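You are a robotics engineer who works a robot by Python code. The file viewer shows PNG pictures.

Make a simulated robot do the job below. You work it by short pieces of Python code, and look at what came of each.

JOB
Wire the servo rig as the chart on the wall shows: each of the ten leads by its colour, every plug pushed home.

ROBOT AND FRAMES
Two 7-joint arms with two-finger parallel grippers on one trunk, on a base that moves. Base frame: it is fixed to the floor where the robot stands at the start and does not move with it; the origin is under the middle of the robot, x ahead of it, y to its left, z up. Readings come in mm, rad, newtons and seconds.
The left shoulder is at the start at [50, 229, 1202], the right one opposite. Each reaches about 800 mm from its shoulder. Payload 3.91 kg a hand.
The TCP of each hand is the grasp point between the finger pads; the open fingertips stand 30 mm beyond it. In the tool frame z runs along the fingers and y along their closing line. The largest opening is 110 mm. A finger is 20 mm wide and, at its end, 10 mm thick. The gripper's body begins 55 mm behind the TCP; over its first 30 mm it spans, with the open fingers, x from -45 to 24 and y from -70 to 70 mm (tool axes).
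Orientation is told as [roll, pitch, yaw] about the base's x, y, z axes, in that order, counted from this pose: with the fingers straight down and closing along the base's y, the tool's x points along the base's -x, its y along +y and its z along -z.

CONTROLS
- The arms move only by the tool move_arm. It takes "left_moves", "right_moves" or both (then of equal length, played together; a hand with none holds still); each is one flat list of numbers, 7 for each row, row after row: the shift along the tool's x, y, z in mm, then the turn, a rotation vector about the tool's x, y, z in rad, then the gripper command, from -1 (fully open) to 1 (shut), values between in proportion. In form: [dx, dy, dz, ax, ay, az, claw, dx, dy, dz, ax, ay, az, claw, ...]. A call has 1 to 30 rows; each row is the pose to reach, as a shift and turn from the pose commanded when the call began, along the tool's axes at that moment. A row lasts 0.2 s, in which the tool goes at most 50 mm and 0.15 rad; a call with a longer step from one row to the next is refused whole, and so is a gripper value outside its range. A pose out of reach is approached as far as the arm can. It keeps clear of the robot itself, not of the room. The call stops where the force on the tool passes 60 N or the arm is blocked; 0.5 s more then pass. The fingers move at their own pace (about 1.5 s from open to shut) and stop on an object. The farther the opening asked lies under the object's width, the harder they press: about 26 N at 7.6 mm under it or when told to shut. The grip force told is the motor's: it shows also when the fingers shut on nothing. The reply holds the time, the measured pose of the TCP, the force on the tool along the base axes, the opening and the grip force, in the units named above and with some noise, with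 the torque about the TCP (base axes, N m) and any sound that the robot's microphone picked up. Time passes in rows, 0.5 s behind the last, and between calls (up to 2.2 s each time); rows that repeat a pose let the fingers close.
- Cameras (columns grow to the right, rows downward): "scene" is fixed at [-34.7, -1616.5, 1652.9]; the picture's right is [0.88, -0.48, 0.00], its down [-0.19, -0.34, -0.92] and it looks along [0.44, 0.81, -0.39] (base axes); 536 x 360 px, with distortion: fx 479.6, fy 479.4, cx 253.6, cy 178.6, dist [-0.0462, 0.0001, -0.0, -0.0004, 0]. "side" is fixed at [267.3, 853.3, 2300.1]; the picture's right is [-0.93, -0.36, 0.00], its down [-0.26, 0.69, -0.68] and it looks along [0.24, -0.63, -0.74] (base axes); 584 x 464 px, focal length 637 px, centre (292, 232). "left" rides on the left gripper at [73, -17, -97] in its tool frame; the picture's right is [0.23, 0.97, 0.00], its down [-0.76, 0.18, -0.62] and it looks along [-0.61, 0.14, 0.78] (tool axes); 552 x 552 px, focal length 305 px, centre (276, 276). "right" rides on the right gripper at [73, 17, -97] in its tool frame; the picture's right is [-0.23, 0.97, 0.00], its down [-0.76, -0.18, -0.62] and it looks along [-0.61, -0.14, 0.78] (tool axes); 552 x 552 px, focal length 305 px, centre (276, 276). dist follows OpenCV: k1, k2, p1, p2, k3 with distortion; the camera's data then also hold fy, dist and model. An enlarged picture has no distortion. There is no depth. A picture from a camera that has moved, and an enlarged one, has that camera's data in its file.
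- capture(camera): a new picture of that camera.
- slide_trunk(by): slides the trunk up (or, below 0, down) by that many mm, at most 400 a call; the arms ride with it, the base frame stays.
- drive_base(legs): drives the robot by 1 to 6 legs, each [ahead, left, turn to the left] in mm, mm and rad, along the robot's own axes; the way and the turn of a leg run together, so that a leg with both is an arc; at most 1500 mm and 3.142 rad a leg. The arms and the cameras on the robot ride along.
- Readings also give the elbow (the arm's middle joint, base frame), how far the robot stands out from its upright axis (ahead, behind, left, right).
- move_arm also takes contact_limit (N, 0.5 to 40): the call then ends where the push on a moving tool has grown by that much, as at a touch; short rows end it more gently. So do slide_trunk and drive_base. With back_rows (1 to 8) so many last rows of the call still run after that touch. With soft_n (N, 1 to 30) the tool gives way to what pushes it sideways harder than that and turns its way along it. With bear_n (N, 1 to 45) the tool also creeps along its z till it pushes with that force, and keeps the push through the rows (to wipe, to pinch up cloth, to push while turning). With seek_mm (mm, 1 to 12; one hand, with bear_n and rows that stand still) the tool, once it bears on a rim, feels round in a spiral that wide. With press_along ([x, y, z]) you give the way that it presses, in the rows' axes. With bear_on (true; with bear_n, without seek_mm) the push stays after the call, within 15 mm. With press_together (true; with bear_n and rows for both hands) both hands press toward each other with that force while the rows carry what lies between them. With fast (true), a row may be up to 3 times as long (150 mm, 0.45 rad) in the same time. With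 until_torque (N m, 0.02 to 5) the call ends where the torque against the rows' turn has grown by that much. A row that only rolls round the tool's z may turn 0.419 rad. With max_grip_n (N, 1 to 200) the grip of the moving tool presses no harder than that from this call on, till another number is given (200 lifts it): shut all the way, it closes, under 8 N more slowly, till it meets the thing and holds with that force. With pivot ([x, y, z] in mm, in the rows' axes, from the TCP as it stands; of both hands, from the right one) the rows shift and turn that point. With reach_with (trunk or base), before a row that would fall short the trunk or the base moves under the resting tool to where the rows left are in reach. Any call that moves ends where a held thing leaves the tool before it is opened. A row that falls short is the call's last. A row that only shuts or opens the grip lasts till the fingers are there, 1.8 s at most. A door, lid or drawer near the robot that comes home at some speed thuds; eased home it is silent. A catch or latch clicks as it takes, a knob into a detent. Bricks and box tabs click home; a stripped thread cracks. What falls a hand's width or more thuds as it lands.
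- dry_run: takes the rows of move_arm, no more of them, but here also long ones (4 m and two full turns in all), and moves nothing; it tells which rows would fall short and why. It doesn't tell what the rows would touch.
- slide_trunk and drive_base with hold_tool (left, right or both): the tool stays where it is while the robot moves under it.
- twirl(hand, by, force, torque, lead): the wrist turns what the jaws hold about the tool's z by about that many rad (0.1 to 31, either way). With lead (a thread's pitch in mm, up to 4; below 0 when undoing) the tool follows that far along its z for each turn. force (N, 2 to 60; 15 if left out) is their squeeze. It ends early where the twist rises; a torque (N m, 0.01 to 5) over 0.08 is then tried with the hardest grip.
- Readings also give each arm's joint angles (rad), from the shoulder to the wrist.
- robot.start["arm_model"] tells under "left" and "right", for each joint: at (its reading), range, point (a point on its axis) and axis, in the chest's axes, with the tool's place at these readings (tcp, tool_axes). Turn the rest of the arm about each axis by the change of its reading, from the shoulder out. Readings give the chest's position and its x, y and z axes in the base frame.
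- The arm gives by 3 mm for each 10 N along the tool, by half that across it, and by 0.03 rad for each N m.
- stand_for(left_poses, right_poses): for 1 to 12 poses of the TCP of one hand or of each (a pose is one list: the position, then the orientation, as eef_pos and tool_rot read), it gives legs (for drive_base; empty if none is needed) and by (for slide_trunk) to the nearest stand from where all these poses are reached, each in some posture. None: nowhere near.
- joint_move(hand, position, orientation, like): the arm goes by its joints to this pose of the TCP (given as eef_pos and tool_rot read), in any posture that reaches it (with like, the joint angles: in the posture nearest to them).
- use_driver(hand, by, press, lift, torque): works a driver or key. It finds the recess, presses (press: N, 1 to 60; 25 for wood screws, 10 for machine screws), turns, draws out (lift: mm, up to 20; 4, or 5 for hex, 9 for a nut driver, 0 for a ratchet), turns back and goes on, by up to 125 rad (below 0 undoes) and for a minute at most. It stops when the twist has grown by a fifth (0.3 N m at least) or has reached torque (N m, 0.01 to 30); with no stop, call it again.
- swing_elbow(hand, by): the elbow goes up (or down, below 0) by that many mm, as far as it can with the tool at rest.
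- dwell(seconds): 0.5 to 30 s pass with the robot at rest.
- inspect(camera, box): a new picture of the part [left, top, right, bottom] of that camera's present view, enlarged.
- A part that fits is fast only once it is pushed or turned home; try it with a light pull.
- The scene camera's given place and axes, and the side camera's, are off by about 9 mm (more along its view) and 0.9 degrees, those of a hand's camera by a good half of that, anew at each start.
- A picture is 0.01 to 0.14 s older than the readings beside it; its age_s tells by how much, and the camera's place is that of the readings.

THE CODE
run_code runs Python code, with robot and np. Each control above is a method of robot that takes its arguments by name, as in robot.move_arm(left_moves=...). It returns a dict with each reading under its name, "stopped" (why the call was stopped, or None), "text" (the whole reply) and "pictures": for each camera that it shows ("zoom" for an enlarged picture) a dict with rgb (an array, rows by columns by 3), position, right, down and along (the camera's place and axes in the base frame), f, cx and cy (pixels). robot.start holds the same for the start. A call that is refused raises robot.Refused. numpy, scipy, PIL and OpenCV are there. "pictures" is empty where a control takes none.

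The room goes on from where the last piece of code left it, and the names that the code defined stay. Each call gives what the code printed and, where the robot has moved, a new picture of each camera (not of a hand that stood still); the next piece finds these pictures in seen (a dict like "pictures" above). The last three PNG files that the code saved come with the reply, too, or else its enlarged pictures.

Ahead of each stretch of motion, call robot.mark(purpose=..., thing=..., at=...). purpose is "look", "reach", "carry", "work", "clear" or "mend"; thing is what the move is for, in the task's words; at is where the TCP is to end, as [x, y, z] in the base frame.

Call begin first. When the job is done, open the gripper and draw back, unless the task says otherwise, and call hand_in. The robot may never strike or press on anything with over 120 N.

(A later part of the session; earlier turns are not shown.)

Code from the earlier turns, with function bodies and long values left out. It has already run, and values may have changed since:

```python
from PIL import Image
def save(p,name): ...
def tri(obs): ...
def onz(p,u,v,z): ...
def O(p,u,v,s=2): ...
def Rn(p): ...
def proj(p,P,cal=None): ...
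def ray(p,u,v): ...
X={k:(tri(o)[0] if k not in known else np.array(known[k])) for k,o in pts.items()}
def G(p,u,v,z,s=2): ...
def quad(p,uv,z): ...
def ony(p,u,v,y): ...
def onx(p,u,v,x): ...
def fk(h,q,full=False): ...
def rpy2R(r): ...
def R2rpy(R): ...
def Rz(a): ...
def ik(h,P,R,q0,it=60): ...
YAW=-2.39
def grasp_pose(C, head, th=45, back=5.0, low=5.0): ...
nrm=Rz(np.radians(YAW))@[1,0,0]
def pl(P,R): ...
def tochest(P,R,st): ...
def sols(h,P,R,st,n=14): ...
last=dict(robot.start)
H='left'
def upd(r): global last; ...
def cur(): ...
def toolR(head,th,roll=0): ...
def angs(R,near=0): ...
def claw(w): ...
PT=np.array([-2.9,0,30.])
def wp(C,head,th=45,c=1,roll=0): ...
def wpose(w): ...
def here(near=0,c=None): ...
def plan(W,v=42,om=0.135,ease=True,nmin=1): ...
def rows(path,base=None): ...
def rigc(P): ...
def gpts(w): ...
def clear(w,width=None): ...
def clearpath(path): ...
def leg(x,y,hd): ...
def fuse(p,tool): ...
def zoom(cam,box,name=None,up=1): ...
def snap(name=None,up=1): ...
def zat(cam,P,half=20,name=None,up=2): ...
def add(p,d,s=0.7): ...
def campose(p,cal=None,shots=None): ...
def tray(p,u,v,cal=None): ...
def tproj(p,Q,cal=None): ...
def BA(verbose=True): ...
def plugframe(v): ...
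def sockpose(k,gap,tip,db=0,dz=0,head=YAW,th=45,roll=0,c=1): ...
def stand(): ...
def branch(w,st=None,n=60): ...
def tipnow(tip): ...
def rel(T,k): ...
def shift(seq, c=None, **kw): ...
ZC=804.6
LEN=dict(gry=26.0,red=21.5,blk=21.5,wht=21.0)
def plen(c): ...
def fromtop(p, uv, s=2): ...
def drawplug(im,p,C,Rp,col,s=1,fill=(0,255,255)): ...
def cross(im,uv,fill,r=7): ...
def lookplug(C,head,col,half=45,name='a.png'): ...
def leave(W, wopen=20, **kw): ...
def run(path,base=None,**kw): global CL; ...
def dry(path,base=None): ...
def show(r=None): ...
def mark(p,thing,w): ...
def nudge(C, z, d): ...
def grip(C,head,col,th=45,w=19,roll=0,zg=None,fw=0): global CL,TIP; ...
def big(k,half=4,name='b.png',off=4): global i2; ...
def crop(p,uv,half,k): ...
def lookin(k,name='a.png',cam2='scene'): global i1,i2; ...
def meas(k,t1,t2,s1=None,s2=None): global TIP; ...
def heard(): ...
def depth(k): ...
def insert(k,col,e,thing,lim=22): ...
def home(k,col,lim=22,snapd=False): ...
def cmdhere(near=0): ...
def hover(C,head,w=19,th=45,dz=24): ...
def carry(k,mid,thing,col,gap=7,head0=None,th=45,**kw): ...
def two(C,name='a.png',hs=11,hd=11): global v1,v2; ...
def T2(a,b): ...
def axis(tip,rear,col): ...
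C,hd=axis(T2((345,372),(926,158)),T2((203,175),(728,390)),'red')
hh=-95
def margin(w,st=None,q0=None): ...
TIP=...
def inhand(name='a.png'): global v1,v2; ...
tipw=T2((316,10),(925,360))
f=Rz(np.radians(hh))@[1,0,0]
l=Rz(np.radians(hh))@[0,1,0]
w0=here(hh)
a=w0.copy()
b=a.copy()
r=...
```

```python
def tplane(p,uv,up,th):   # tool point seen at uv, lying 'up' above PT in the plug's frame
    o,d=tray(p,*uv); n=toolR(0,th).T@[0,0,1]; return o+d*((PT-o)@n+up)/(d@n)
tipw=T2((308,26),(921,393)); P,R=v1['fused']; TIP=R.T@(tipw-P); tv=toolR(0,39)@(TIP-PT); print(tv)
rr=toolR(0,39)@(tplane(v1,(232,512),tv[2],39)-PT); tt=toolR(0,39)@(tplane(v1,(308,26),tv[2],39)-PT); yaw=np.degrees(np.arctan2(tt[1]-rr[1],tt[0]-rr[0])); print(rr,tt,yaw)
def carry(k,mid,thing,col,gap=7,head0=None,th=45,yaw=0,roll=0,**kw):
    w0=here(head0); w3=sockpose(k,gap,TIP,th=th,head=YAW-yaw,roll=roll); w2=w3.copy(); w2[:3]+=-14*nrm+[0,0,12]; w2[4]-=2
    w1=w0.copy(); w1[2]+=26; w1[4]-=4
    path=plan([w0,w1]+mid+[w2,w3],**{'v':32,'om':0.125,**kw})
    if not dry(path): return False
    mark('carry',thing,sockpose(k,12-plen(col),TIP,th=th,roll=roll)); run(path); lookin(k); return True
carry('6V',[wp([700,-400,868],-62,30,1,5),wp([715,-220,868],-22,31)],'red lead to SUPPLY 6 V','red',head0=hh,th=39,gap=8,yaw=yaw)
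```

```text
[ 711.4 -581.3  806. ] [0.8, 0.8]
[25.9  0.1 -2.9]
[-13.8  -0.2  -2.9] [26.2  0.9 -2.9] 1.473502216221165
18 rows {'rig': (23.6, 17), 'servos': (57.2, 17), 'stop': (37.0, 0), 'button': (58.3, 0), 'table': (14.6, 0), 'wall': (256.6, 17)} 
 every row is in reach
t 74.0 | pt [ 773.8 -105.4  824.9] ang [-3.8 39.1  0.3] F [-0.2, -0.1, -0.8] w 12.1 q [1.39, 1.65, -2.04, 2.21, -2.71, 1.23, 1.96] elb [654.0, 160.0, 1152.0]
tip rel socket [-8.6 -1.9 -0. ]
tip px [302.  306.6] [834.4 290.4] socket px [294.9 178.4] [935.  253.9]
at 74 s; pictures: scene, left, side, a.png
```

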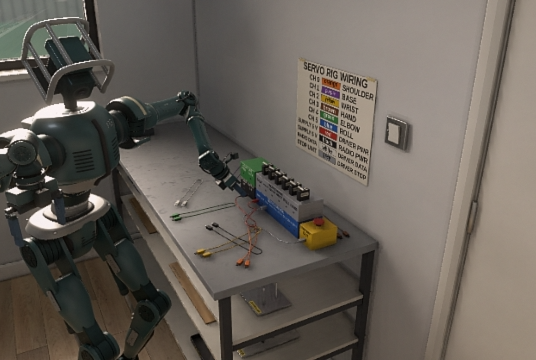

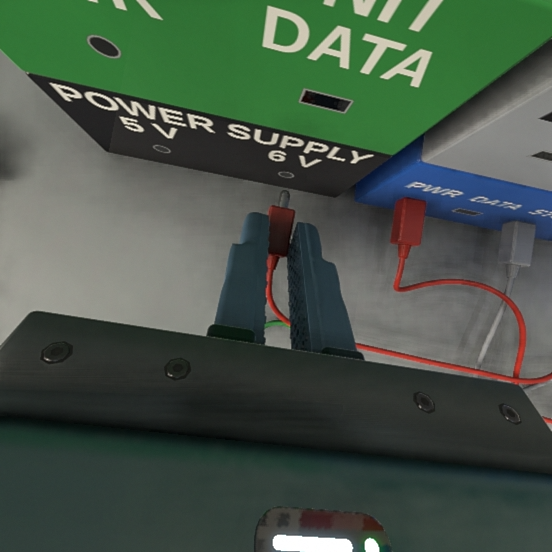

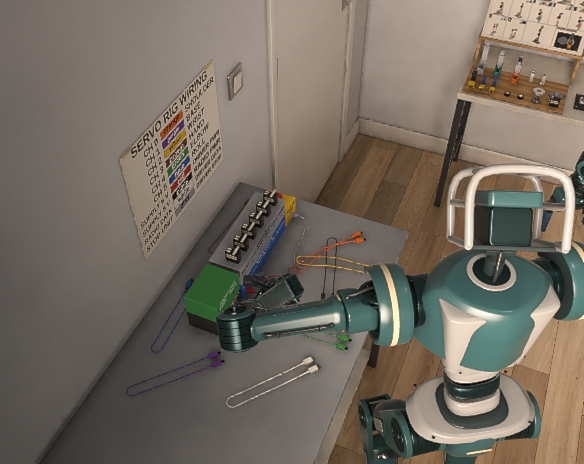

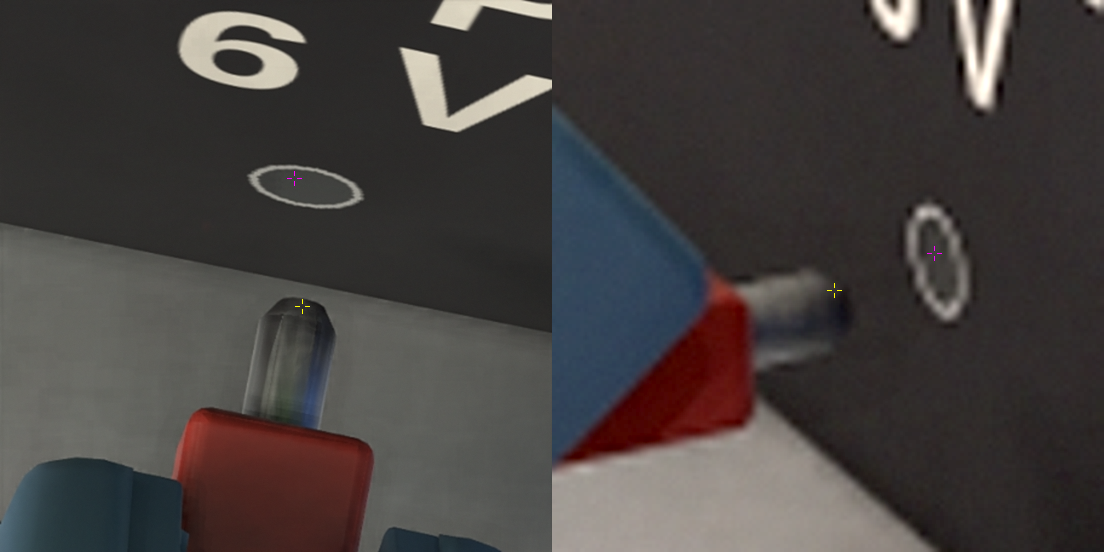

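```python
def home(k,col,lim=22,snapd=False):
    L=plen(col)-12; d=depth(k); Fn=-(np.array(last[H+'_ft_force'])-[0.6,0,0])@nrm
    shift([(x,0,0) for x in np.arange(2,max(L-d[0],0)+0.6*(lim-Fn)+4,2)],contact_limit=float(max(lim-Fn,6))); snapd|=bool(heard()); d1=depth(k); print('depth',d1,'snap',snapd)
    if not snapd: return False
    Fn=-(np.array(last[H+'_ft_force'])-[0.6,0,0])@nrm; b=0.55*(Fn+4.5)
    shift([(-b/2,0,0),(-b,0,0)]); d2=depth(k); Fp=(np.array(last[H+'_ft_force'])-[0.6,0,0])@nrm; print('pull %.1f N'%Fp,d2)
    return Fp>1.5 and d1[0]-d2[0]<1.8
e=meas('6V',(302,299),(843,306),(306,187),(938,262))
ok=insert('6V','red',e,'red plug into SUPPLY 6 V'); print(ok)
z=zat(H,X['6V']-10*nrm,45,'a.png',1); zs=zoom('scene',[165,180,305,275],'b.png',2)
```

```text
offset [-7.5 -1.  -1.1] [0.1, 0.1] [0.1, 0.1] socket dev [-0.3 -0.9 -0.2] tip from PT [27.2  1.  -1.1] was [26.   0.1 -0.2]
t 76.4 | pt [ 790.2 -104.8  827.7] ang [-3.9 38.8 -0.1] F [2.0, -0.5, 1.1] w 12.1 q [1.39, 1.66, -2.01, 2.17, -2.68, 1.18, 1.92] elb [654.0, 166.0, 1154.0]
  > stopped in row 10 (left hand): the force on the tool changed by as much as was asked; the commanded pose now l
depth [8.2 0.2 1. ]
t 79.0 | pt [ 791.2 -105.5  826.5] ang [-4.2 37.  -0.1] F [-3.3, -0.5, 2.4] w 12.1 q [1.39, 1.66, -1.99, 2.15, -2.63, 1.15, 1.87] elb [655.0, 166.0, 1158.0]
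  > heard: snap
  > stopped in row 9 (left hand): the force on the tool changed by as much as was asked; the commanded pose now li
depth [ 9.7 -0.8 -0.8] snap True
t 79.6 | pt [ 791.2 -105.6  826.3] ang [-4.1 37.7 -0.1] F [6.3, -0.8, 1.2] w 12.1 q [1.39, 1.66, -2.0, 2.15, -2.65, 1.16, 1.89] elb [654.0, 165.0, 1154.0]
pull 5.7 N [ 9.4 -0.  -0.9]
True
at 80 s; pictures: scene, left, side, a.png, b.png
```

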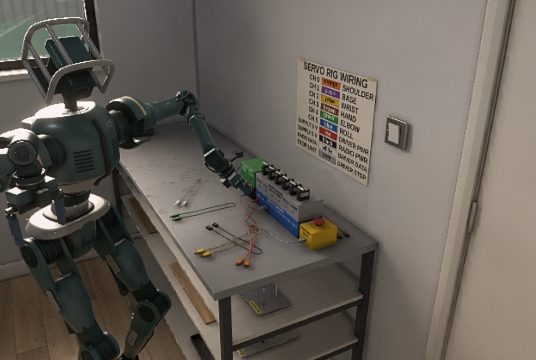

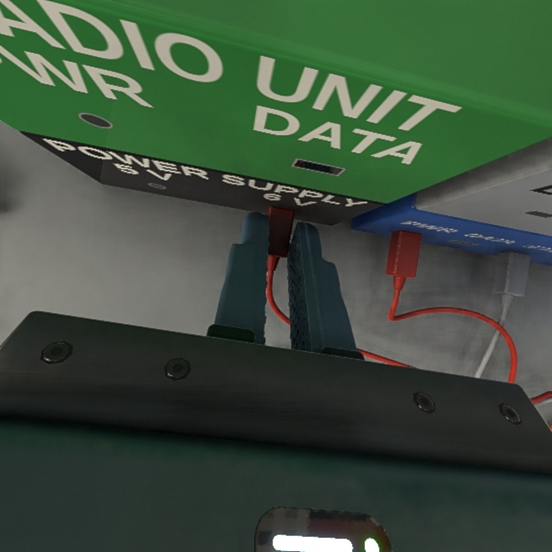

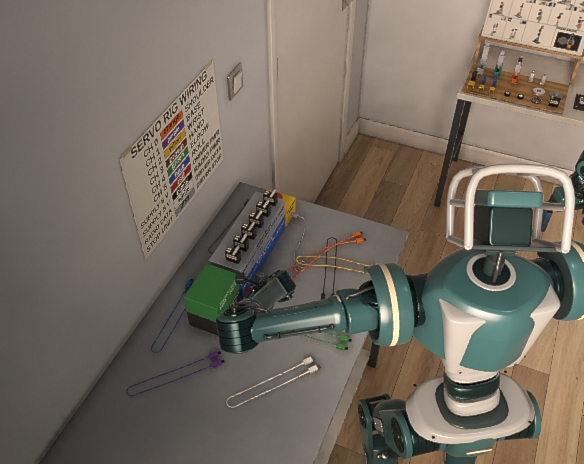

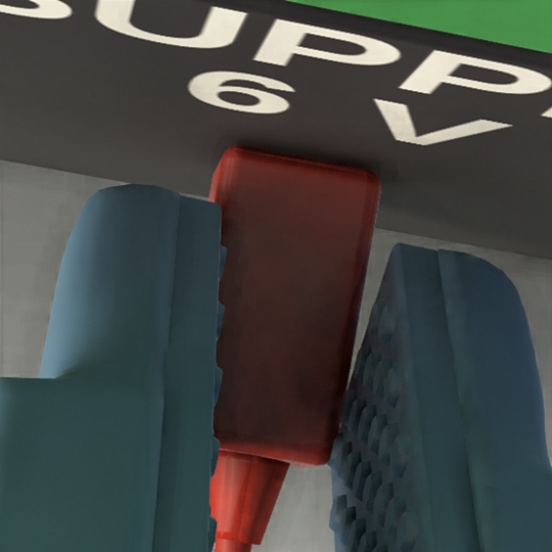

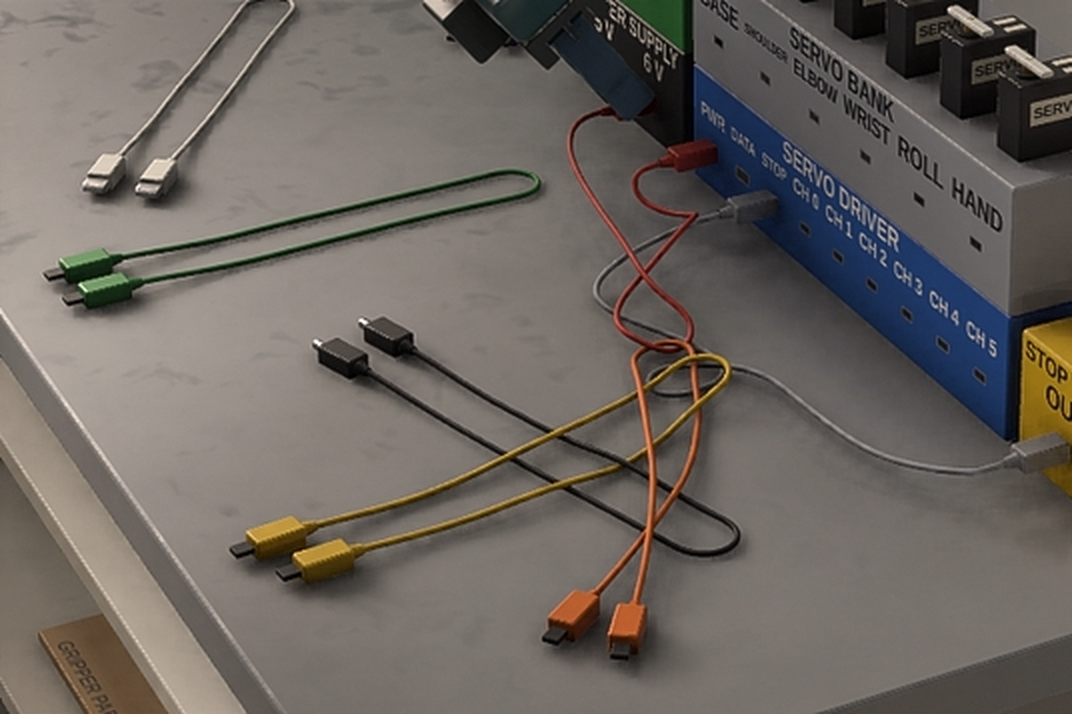

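```python
def leave(W,wopen=20,**kw):
    wc,Fn=cmdhere(0); w0=here(0); w0[4]=wc[4]; o=claw(wopen)
    a=w0.copy(); b=w0.copy(); b[6]=o; c=b.copy(); c[:3]+=-12*nrm+[0,0,20]
    return np.vstack([[a,b],plan([b,c]+W,**kw)]),wpose(wc)
C=X['wht1'].copy(); C[2]=ZC; hd=-130
path,base=leave([wp([690,-80,885],-50,26,claw(19)),wp([590,-25,860],-112,38,claw(19)),hover(C,hd,dz=26)],v=30,om=0.13)
if dry(path,base):
    mark('reach','white lead, first plug',hover(C,hd,dz=0)); run(path,base); z=lookplug(C,hd,'wht')
```

```text
23 rows {'rig': (6.2, 1), 'servos': (42.1, 1), 'stop': (315.6, 0), 'button': (339.8, 0), 'table': (23.5, 1), 'wall': (239.2, 1)} 
 every row is in reach
t 84.8 | pt [556.4 -21.5 833.4] ang [-130.1   45.1   -0. ] F [-0.4, 0.2, 0.8] w 19.8 q [1.51, 2.31, -2.2, 2.13, -0.98, 1.0, -1.85] elb [503.0, 288.0, 1163.0]
at 85 s; pictures: scene, left, side, a.png
```

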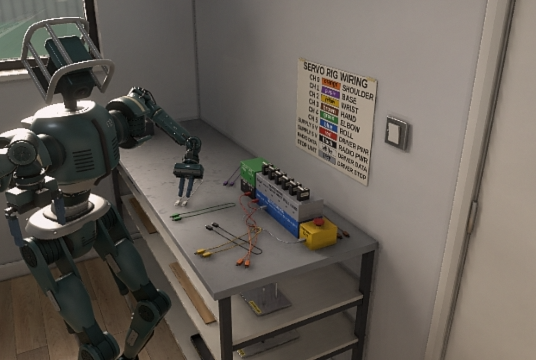

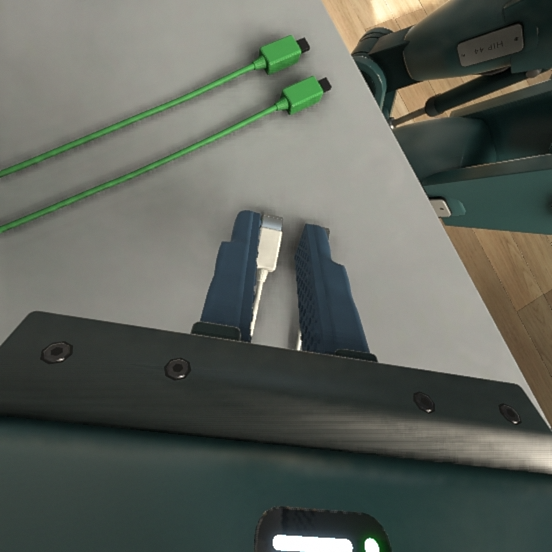

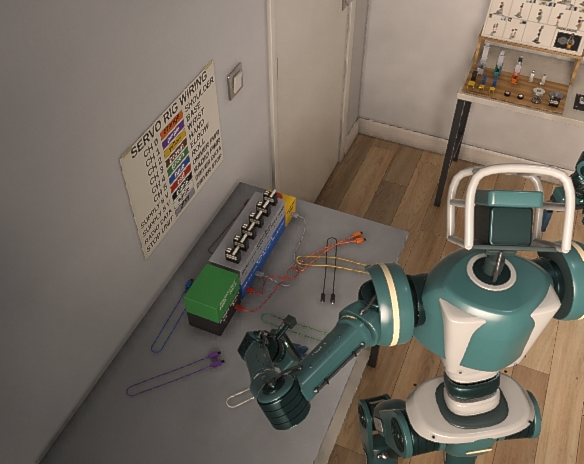

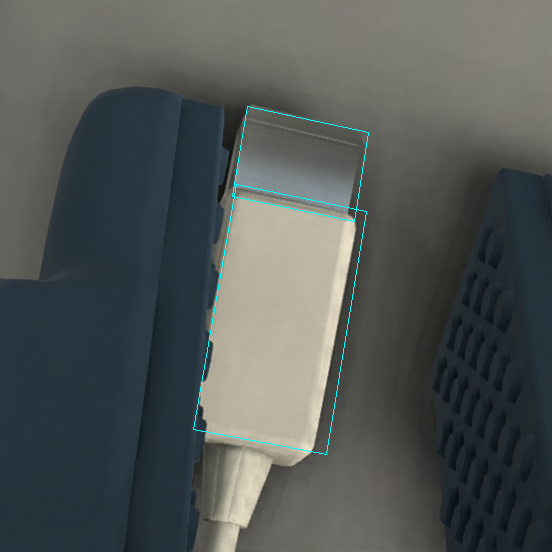

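```python
LEN['wht']=21.6
C=nudge(C,z,[-11,1]); hd=-130.5
if grip(C,hd,'wht',fw=-0.5):
    carry('DDATA',[wp([630,-90,865],-85,33),wp([700,-170,868],-30,32)],'white lead to DRIVER DATA','wht',head0=hd)
```

```text
t 86.4 | pt [557.6 -21.1 807.1] ang [-130.5   45.1   -0. ] F [-0.3, 0.4, -0.1] w 19.8 q [1.56, 2.26, -2.3, 2.08, -1.0, 0.95, -1.89] elb [514.0, 284.0, 1147.0]
t 86.9 | pt [557.7 -21.4 807.2] ang [-130.5   45.1   -0. ] F [0.1, 0.6, -0.6] w 11.7 q [1.56, 2.26, -2.3, 2.08, -1.0, 0.95, -1.89] elb [514.0, 284.0, 1147.0]
tip from PT [21.8 -0.4 -3.9]
22 rows {'rig': (19.8, 21), 'servos': (36.8, 21), 'stop': (222.7, 21), 'button': (249.8, 21), 'table': (15.8, 0), 'wall': (252.8, 21)} 
 every row is in reach
t 91.8 | pt [ 777.5 -204.4  825.2] ang [-2.1 45.1  0.3] F [-0.5, -0.2, -0.6] w 11.8 q [1.51, 1.24, -2.14, 2.04, -2.65, 1.41, 2.17] elb [698.0, 44.0, 1143.0]
tip rel socket [-4.6  0.9 -1.5]
tip px [267.2 254.3] [869.9 283.5] socket px [294.3 186.9] [939.1 252.8]
at 92 s; pictures: scene, left, side, a.png
```

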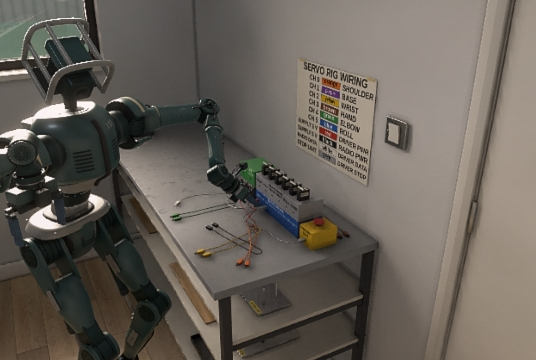

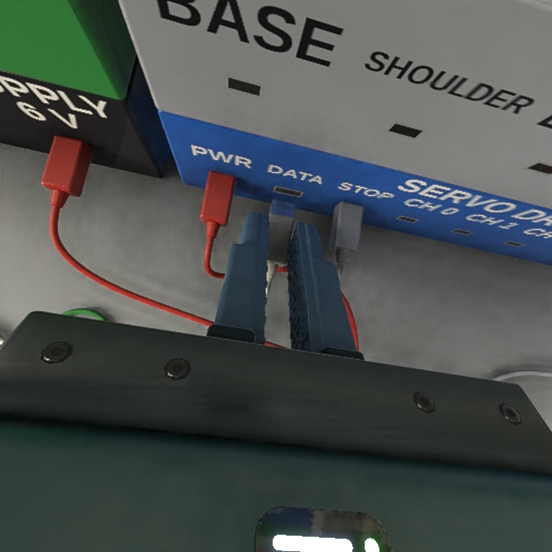

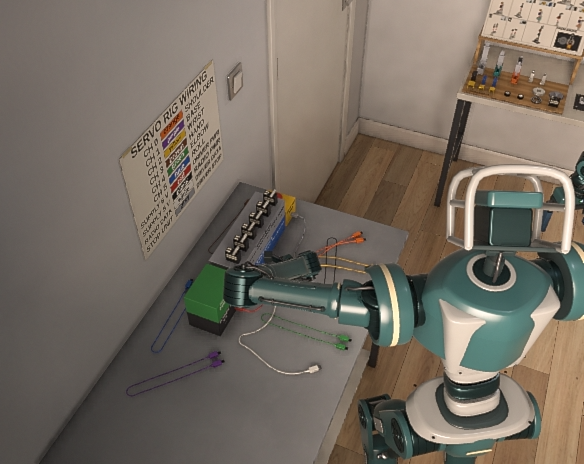

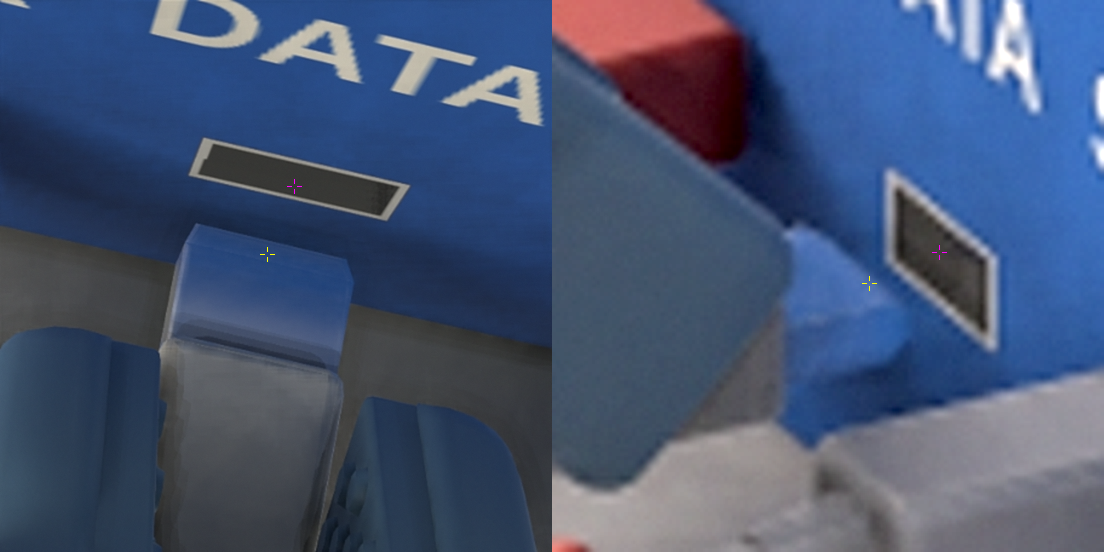

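```python
e=meas('DDATA',(271,249),(868,293),(298,180),(941,260))
ok=insert('DDATA','wht',e,'white plug into DRIVER DATA'); print(ok)
z=zat(H,X['DDATA']-10*nrm,45,'a.png',1); C=X['wht2'].copy(); two(C,'b.png')
```

```text
offset [-4.8  0.9 -1.6] [0.4, 0.4] [0.3, 0.3] socket dev [ 0.4 -0.1 -0.4] tip from PT [21.6 -0.4 -4. ] was [21.8 -0.4 -3.9]
t 94.0 | pt [ 789.1 -206.1  827.4] ang [-2.2 44.7  0.4] F [2.3, 0.8, -0.8] w 11.8 q [1.51, 1.25, -2.12, 2.01, -2.63, 1.38, 2.13] elb [696.0, 45.0, 1143.0]
  > stopped in row 9 (left hand): the force on the tool changed by as much as was asked; the commanded pose now li
depth [ 6.5 -0.6  0.2]
t 96.5 | pt [ 791.  -206.5  827. ] ang [-2.7 43.9  0.2] F [-4.3, 1.6, 2.8] w 11.7 q [1.51, 1.27, -2.11, 2.0, -2.62, 1.35, 2.11] elb [698.0, 52.0, 1142.0]
  > heard: snap
  > stopped in row 10 (left hand): the force on the tool changed by as much as was asked; the commanded pose now l
depth [ 9.1 -1.2 -0.5] snap True
t 97.2 | pt [ 790.6 -206.9  825.4] ang [-2.1 45.2  0.1] F [3.6, 1.1, -0.5] w 11.7 q [1.5, 1.25, -2.11, 2.0, -2.64, 1.38, 2.14] elb [699.0, 46.0, 1142.0]
pull 3.0 N [ 8.5 -1.  -0.4]
True
at 97 s; pictures: scene, left, side, a.png, b.png
```

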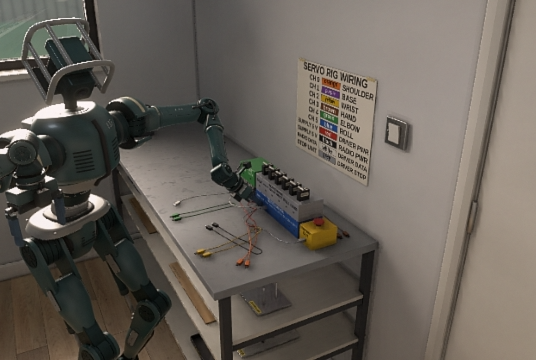

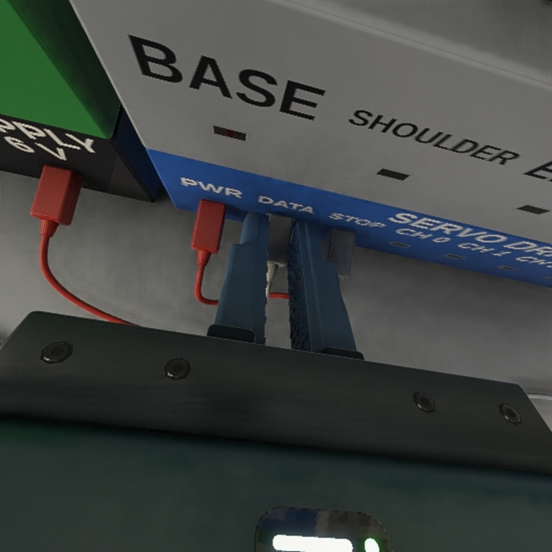

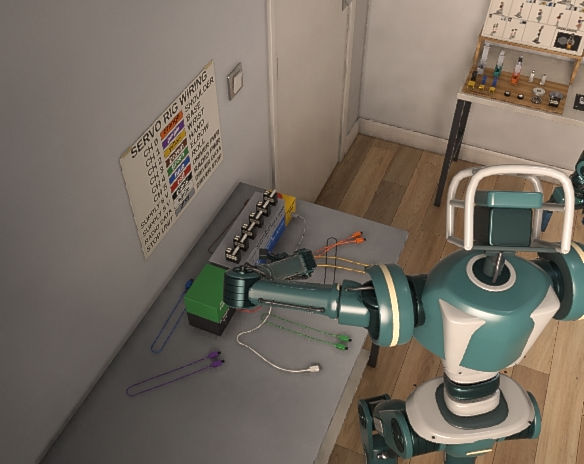

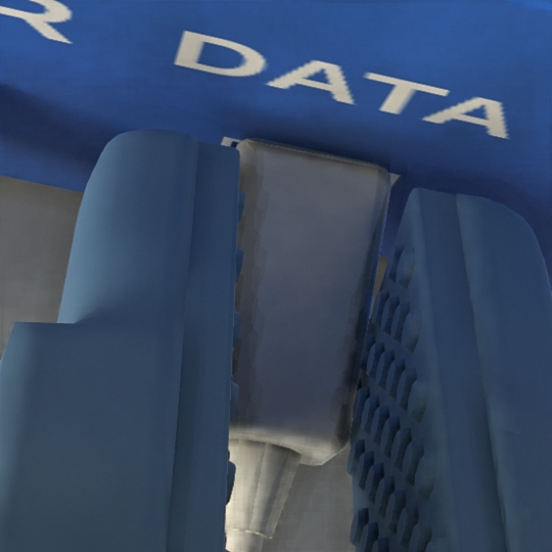

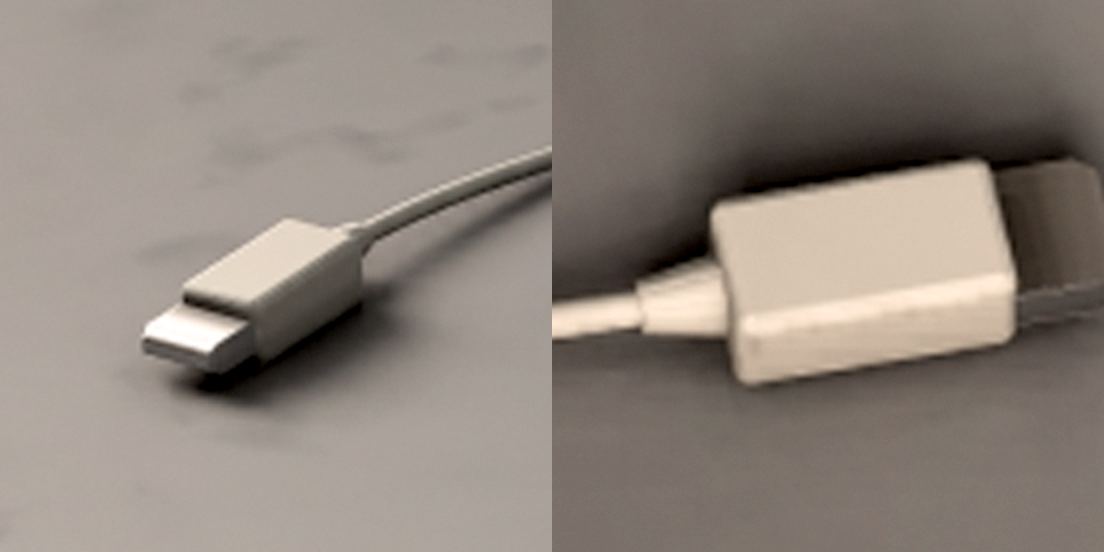

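```python
def top2(uv): return fromtop(v2,[(u-552,v) for u,v in uv],1)
C,hd=top2([(711,203),(986,157),(1010,280),(735,327)]); print(G(v1,275,262,ZC+5.6,1))
TH=42
path,base=leave([wp([700,-150,880],-45,30,claw(20)),wp([590,-20,868],-120,34,claw(20)),hover(C,hd,20,TH,26)],v=30,om=0.13)
if dry(path,base):
    mark('reach','white lead, second plug',hover(C,hd,dz=0)); run(path,base); z=lookplug(C,hd,'wht')
```

```text
centre [533.   -3.2 804.6] heading -148.3 sides [23.4, 11.8, 23.3, 11.9]
[533.   -9.8 810.2]
25 rows {'rig': (4.2, 1), 'servos': (21.2, 1), 'stop': (216.5, 0), 'button': (242.5, 0), 'table': (21.8, 1), 'wall': (237.2, 1)} 
 every row is in reach
t 102.8 | pt [533.   -3.2 832.8] ang [-148.5   42.1   -0. ] F [-1.1, -0.4, -0.1] w 20.0 q [1.51, 2.25, -2.18, 2.17, -1.12, 1.15, -1.94] elb [516.0, 283.0, 1162.0]
at 103 s; pictures: scene, left, side, a.png
```

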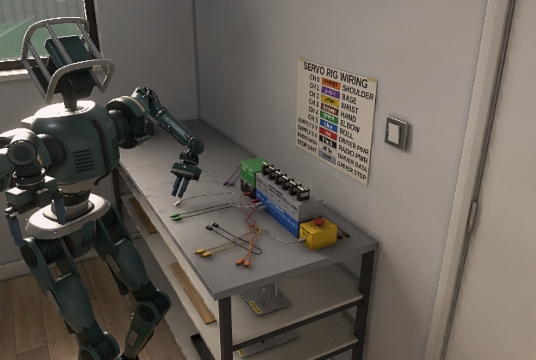

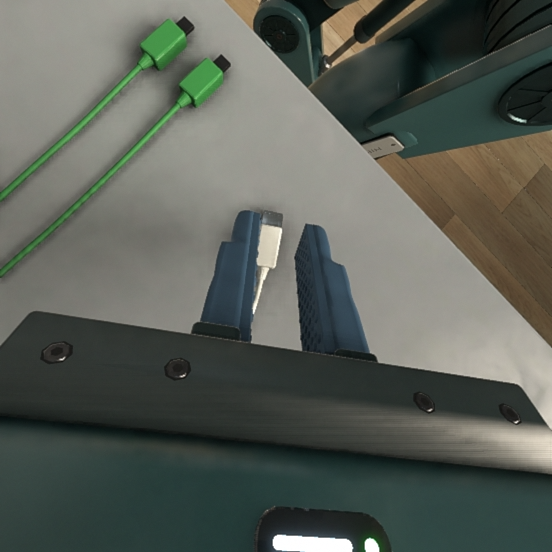

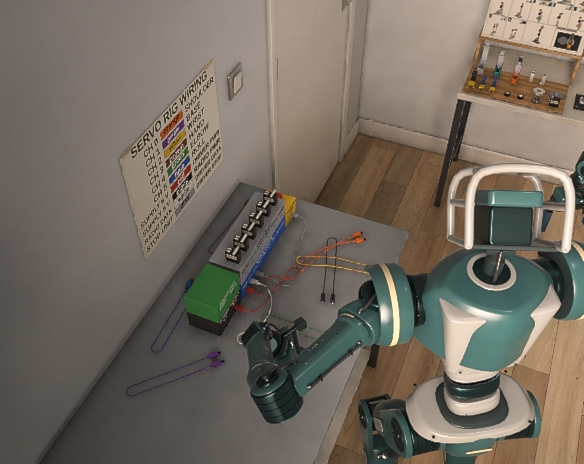

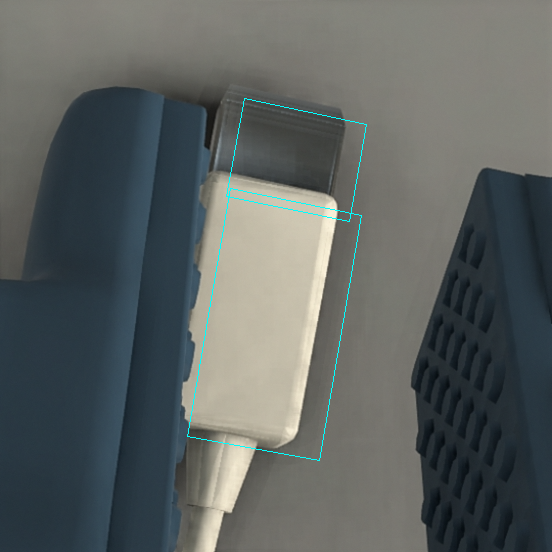

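```python
a,r1=tri([(z,337,197),(v1,183,292)]); b,r2=tri([(z,294,441),(v1,288,219)]); d=a-b
print(a,r1,b,r2,'pitch',np.degrees(np.arcsin(d[2]/np.linalg.norm(d))),'head',np.degrees(np.arctan2(d[1],d[0])),np.linalg.norm(d))
a,r1=tri([(v2,1010-552,280),(v1,183,292)]); b,r2=tri([(v2,735-552,327),(v1,288,219)]); d=a-b
print(a,r1,b,r2,'pitch',np.degrees(np.arcsin(d[2]/np.linalg.norm(d))),'head',np.degrees(np.arctan2(d[1],d[0])),np.linalg.norm(d))
```

```text
[520.2  -7.1 808. ] [0.7, 0.7] [540.    5.1 808.4] [0.5, 0.5] pitch -1.217784381315953 head -148.19840184953873 23.27357215578758
[521.   -6.1 807. ] [0.3, 0.3] [540.7   6.5 807.5] [0.2, 0.2] pitch -1.1077734122911544 head -147.4476500987856 23.441638247015028
at 103 s; pictures: none, as the robot has not moved
```

```python
C=nudge(C,z,[-22,-20]); hd=-148.3
if grip(C,hd,'wht',th=TH,w=20,fw=-1,zg=806.3):
    carry('RDATA',[wp([600,-40,885],-105,30),wp([690,-90,915],-40,28)],'white lead to RADIO DATA','wht',head0=hd,th=TH)
```

```text
t 104.2 | pt [534.7  -3.7 806.2] ang [-148.4   42.1   -0.1] F [0.2, 0.0, -0.1] w 20.0 q [1.54, 2.19, -2.28, 2.11, -1.13, 1.07, -1.97] elb [532.0, 277.0, 1157.0]
t 104.7 | pt [534.7  -3.7 806.1] ang [-148.4   42.1   -0.1] F [0.2, 1.0, 0.2] w 11.9 q [1.54, 2.19, -2.28, 2.11, -1.13, 1.07, -1.98] elb [532.0, 277.0, 1157.0]
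tip from PT [23.2 -0.4 -1.9]
25 rows {'rig': (20.7, 24), 'servos': (54.5, 24), 'stop': (332.7, 24), 'button': (353.6, 24), 'table': (14.8, 0), 'wall': (253.7, 24)} 
 left hand would fall short: row 15, 16, 17 (row 15: joint 4 at its end (1 is at the shoulder); short by 9.0 mm and 0.122 rad; another posture of the arm reaches the last pose; with reach_with the robot looks for a place from which the rows are in reach)
at 105 s; pictures: scene, left, side
```

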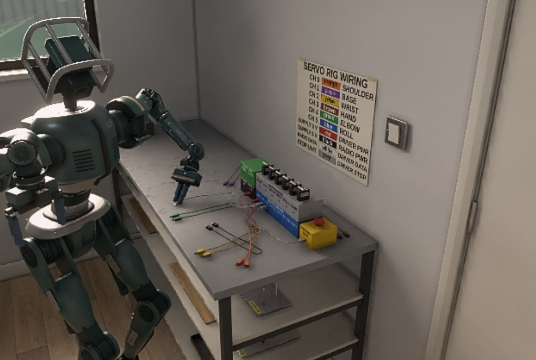

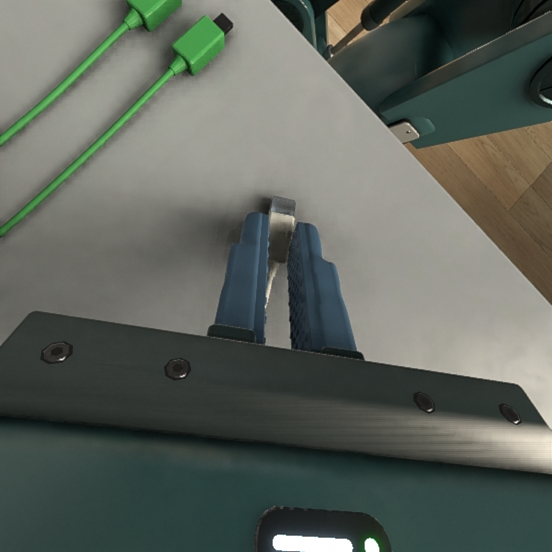

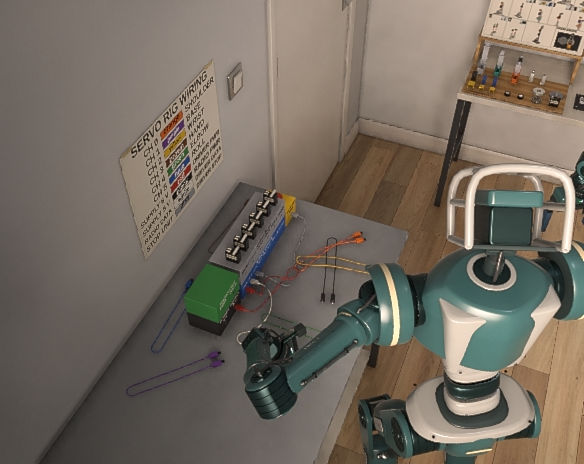

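```python
carry('RDATA',[wp([630,-50,862],-110,33),wp([730,-110,888],-45,31)],'white lead to RADIO DATA','wht',head0=hd,th=TH+1)
```

```text
24 rows {'rig': (20.9, 23), 'servos': (54.6, 23), 'stop': (332.6, 23), 'button': (353.7, 23), 'table': (15.1, 0), 'wall': (253.9, 23)} 
 every row is in reach
t 110.0 | pt [ 774.9 -104.2  892.5] ang [-2.4 43.1  0.4] F [0.6, 0.1, 0.3] w 12.0 q [1.49, 1.75, -1.93, 2.34, -2.64, 1.39, 1.84] elb [639.0, 185.0, 1156.0]
tip rel socket [-9.7 -0.2  2.5]
tip px [283.3 304.5] [808.9 249.2] socket px [297.7 183.6] [938.2 254.5]
at 110 s; pictures: scene, left, side, a.png
```

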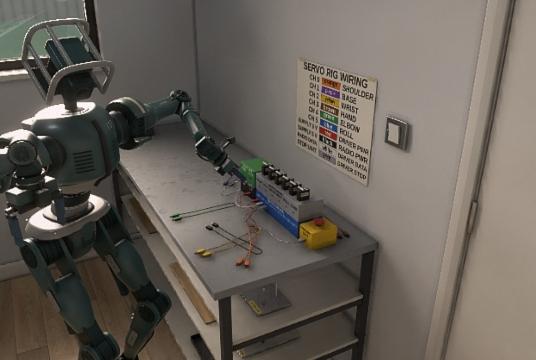

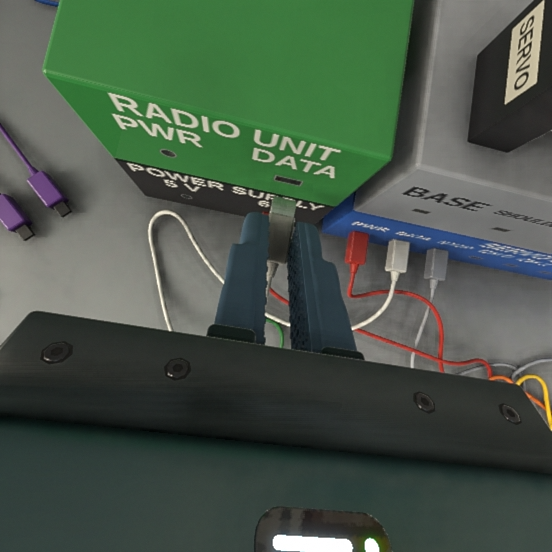

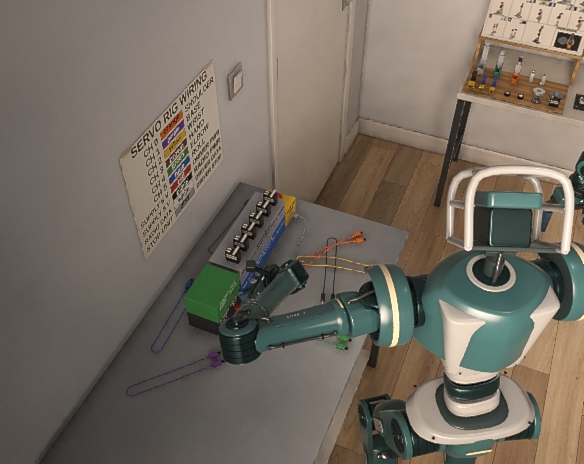

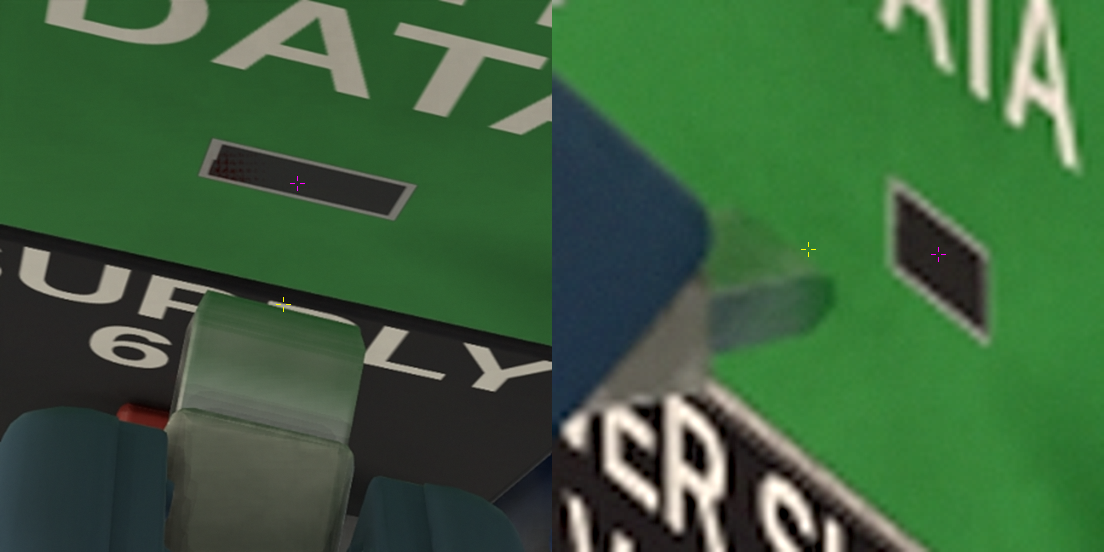

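```python
e=meas('RDATA',(282,314),(798,263),(306,180),(939.5,261))
ok=insert('RDATA','wht',e,'white plug into RADIO DATA'); print(ok)
z=zat(H,X['RDATA']-10*nrm,45,'a.png',1); two((X['org1']+X['org2'])/2+[5,0,0],'b.png',16,16)
```

```text
offset [-10.5   0.3   1.9] [0.2, 0.2] [0.3, 0.3] socket dev [ 0.2 -0.5 -0.2] tip from PT [22.5  0.  -2.5] was [23.2 -0.4 -1.9]
t 112.6 | pt [ 793.5 -106.   890. ] ang [-2.3 43.4  0.2] F [3.9, -1.2, 0.5] w 12.0 q [1.48, 1.74, -1.91, 2.28, -2.63, 1.35, 1.81] elb [640.0, 183.0, 1152.0]
  > heard: snap
  > stopped in row 11 (left hand): the force on the tool changed by as much as was asked; the commanded pose now l
depth [ 7.5 -0.4 -0. ]
t 115.3 | pt [ 794.3 -105.   892. ] ang [-2.5 41.4  0.3] F [-4.1, 0.2, 4.4] w 11.9 q [1.48, 1.74, -1.88, 2.26, -2.57, 1.33, 1.76] elb [641.0, 182.0, 1155.0]
  > stopped in row 10 (left hand): the force on the tool changed by as much as was asked; the commanded pose now l
depth [ 8.4 -1.1 -0.2] snap True
t 115.8 | pt [ 794.1 -105.1  891.8] ang [-2.5 42.1  0.3] F [5.0, -0.7, 2.5] w 11.9 q [1.48, 1.74, -1.88, 2.27, -2.58, 1.34, 1.78] elb [641.0, 182.0, 1155.0]
pull 4.4 N [ 8.9 -0.3 -0. ]
True
at 116 s; pictures: scene, left, side, a.png, b.png
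```

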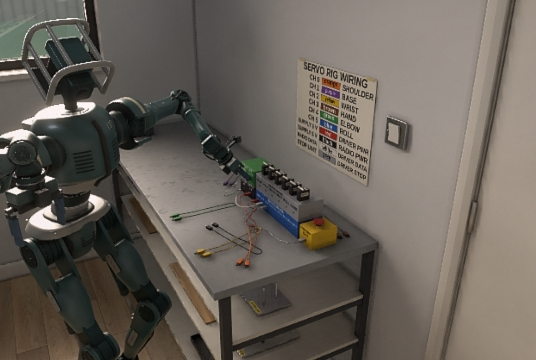

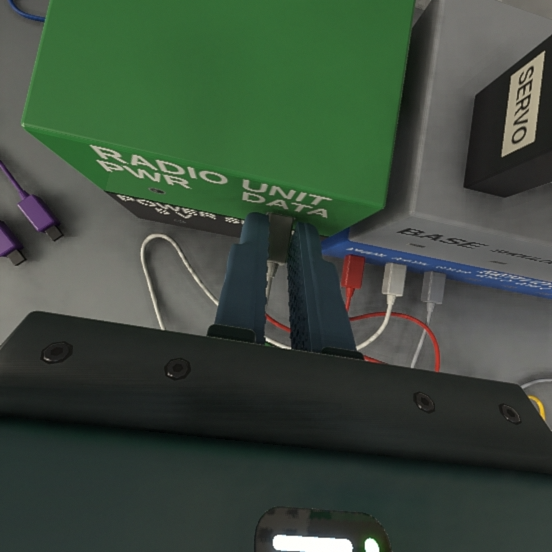

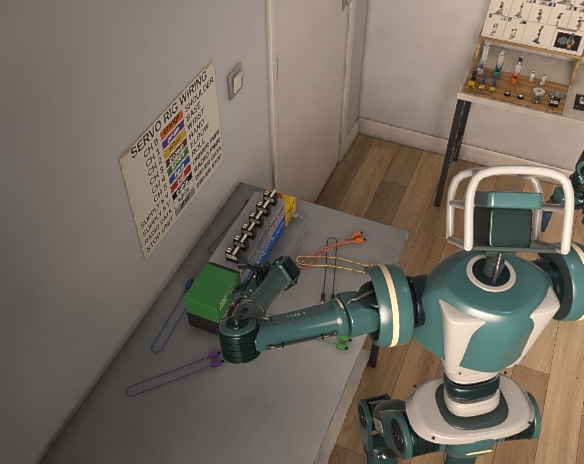

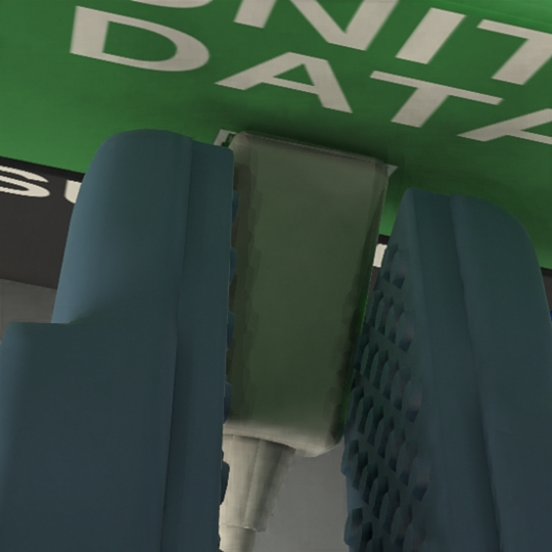

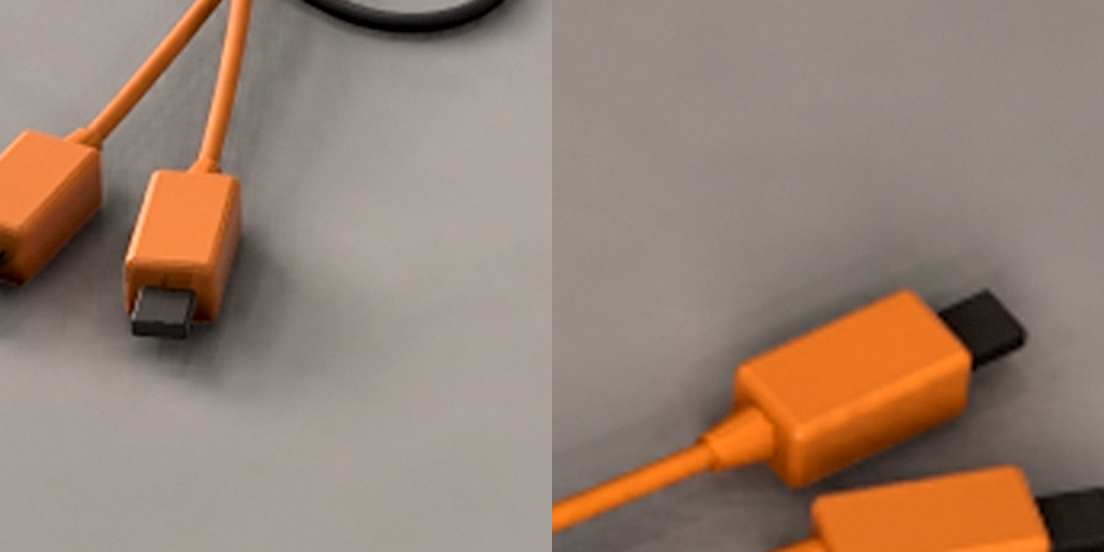

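```python
two(np.array([555,-515,804]),'b.png',16,16)
zs=zoom('scene',[205,215,285,280],'a.png',2)
```

```text
at 116 s; pictures: b.png, a.png
```

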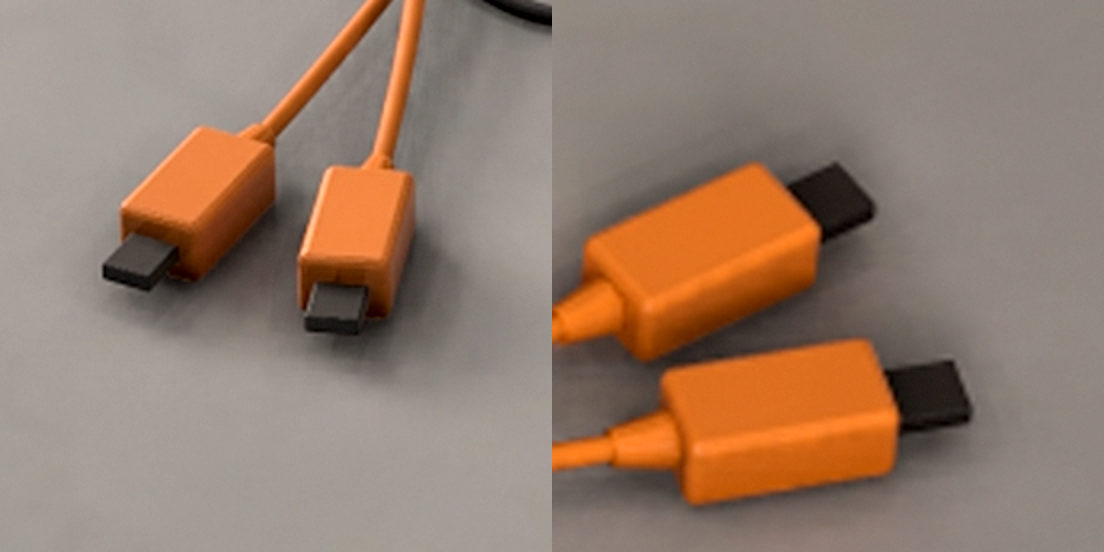

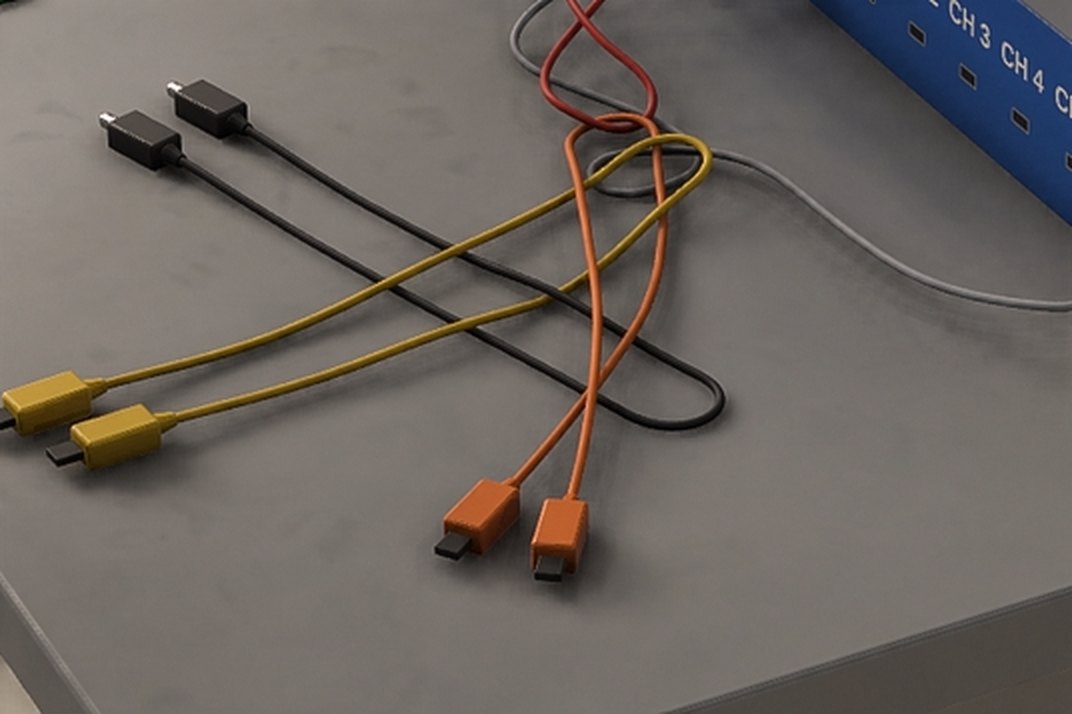

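```python
ZC=803.7
def fromtop(p,uv,s=2):
    A=np.array([G(p,u,v,ZC+5.6,s) for u,v in uv]); C=A.mean(0); d=(A[1]+A[2]-A[0]-A[3]); C[2]=ZC
    print('centre',C,'heading %.1f'%np.degrees(np.arctan2(d[1],d[0])),'sides',[round(float(np.linalg.norm(A[i]-A[(i+1)%4])),1) for i in range(4)])
    return C,np.degrees(np.arctan2(d[1],d[0]))
def both(a,b):
    # the same four top corners (rear, front, front, rear) in the scene and in the side view
    A=np.array([tri([(v1,*p),(v2,q[0]-552,q[1])])[0] for p,q in zip(a,b)]); C=A.mean(0); d=A[1]+A[2]-A[0]-A[3]; s=A[0]+A[1]-A[2]-A[3]
    hd=np.degrees(np.arctan2(d[1],d[0])); l=Rz(np.radians(hd))@[0,1,0]
    print('top',C,'heading %.1f pitch %.1f roll %.1f'%(hd,np.degrees(np.arcsin(d[2]/np.linalg.norm(d))),np.degrees(np.arctan(s[2]/(s@l)))),np.linalg.norm(d)/2,np.linalg.norm(s)/2)
    C[2]=ZC; return C,hd
CA,hA=both([(413,171),(388,262),(300,258),(326,168)],[(587,243),(757,164),(818,225),(643,305)])
CB,hB=both([(274,143),(196,228),(121,207),(200,127)],[(663,372),(870,338),(895,412),(683,447)])
RA=Rz(np.radians(hA)); RB=Rz(np.radians(hB))
for q in[(-12,6.3,0),(-5,6.3,0),(0,6.3,0),(12,6.3,0),(-19,0,0),(-40,0,0)]: print('B point in A frame',q,RA.T@(CB+RB@q-CA))
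```

```text
top [ 569.2 -512.3  808.1] heading -127.9 pitch 0.3 roll -0.4 22.986555997997435 11.743517248345281
top [ 554.5 -492.7  808.1] heading -146.5 pitch 0.3 roll 1.0 23.587841374225754 11.539111568782054
B point in A frame (-12, 6.3, 0) [-15.8 -13.9   0. ]
B point in A frame (-5, 6.3, 0) [ -9.2 -16.1   0. ]
B point in A frame (0, 6.3, 0) [ -4.4 -17.7   0. ]
B point in A frame (12, 6.3, 0) [  7.  -21.5   0. ]
B point in A frame (-19, 0, 0) [-24.4 -17.6   0. ]
B point in A frame (-40, 0, 0) [-44.3 -11.    0. ]
at 116 s; pictures: none, as the robot has not moved
```

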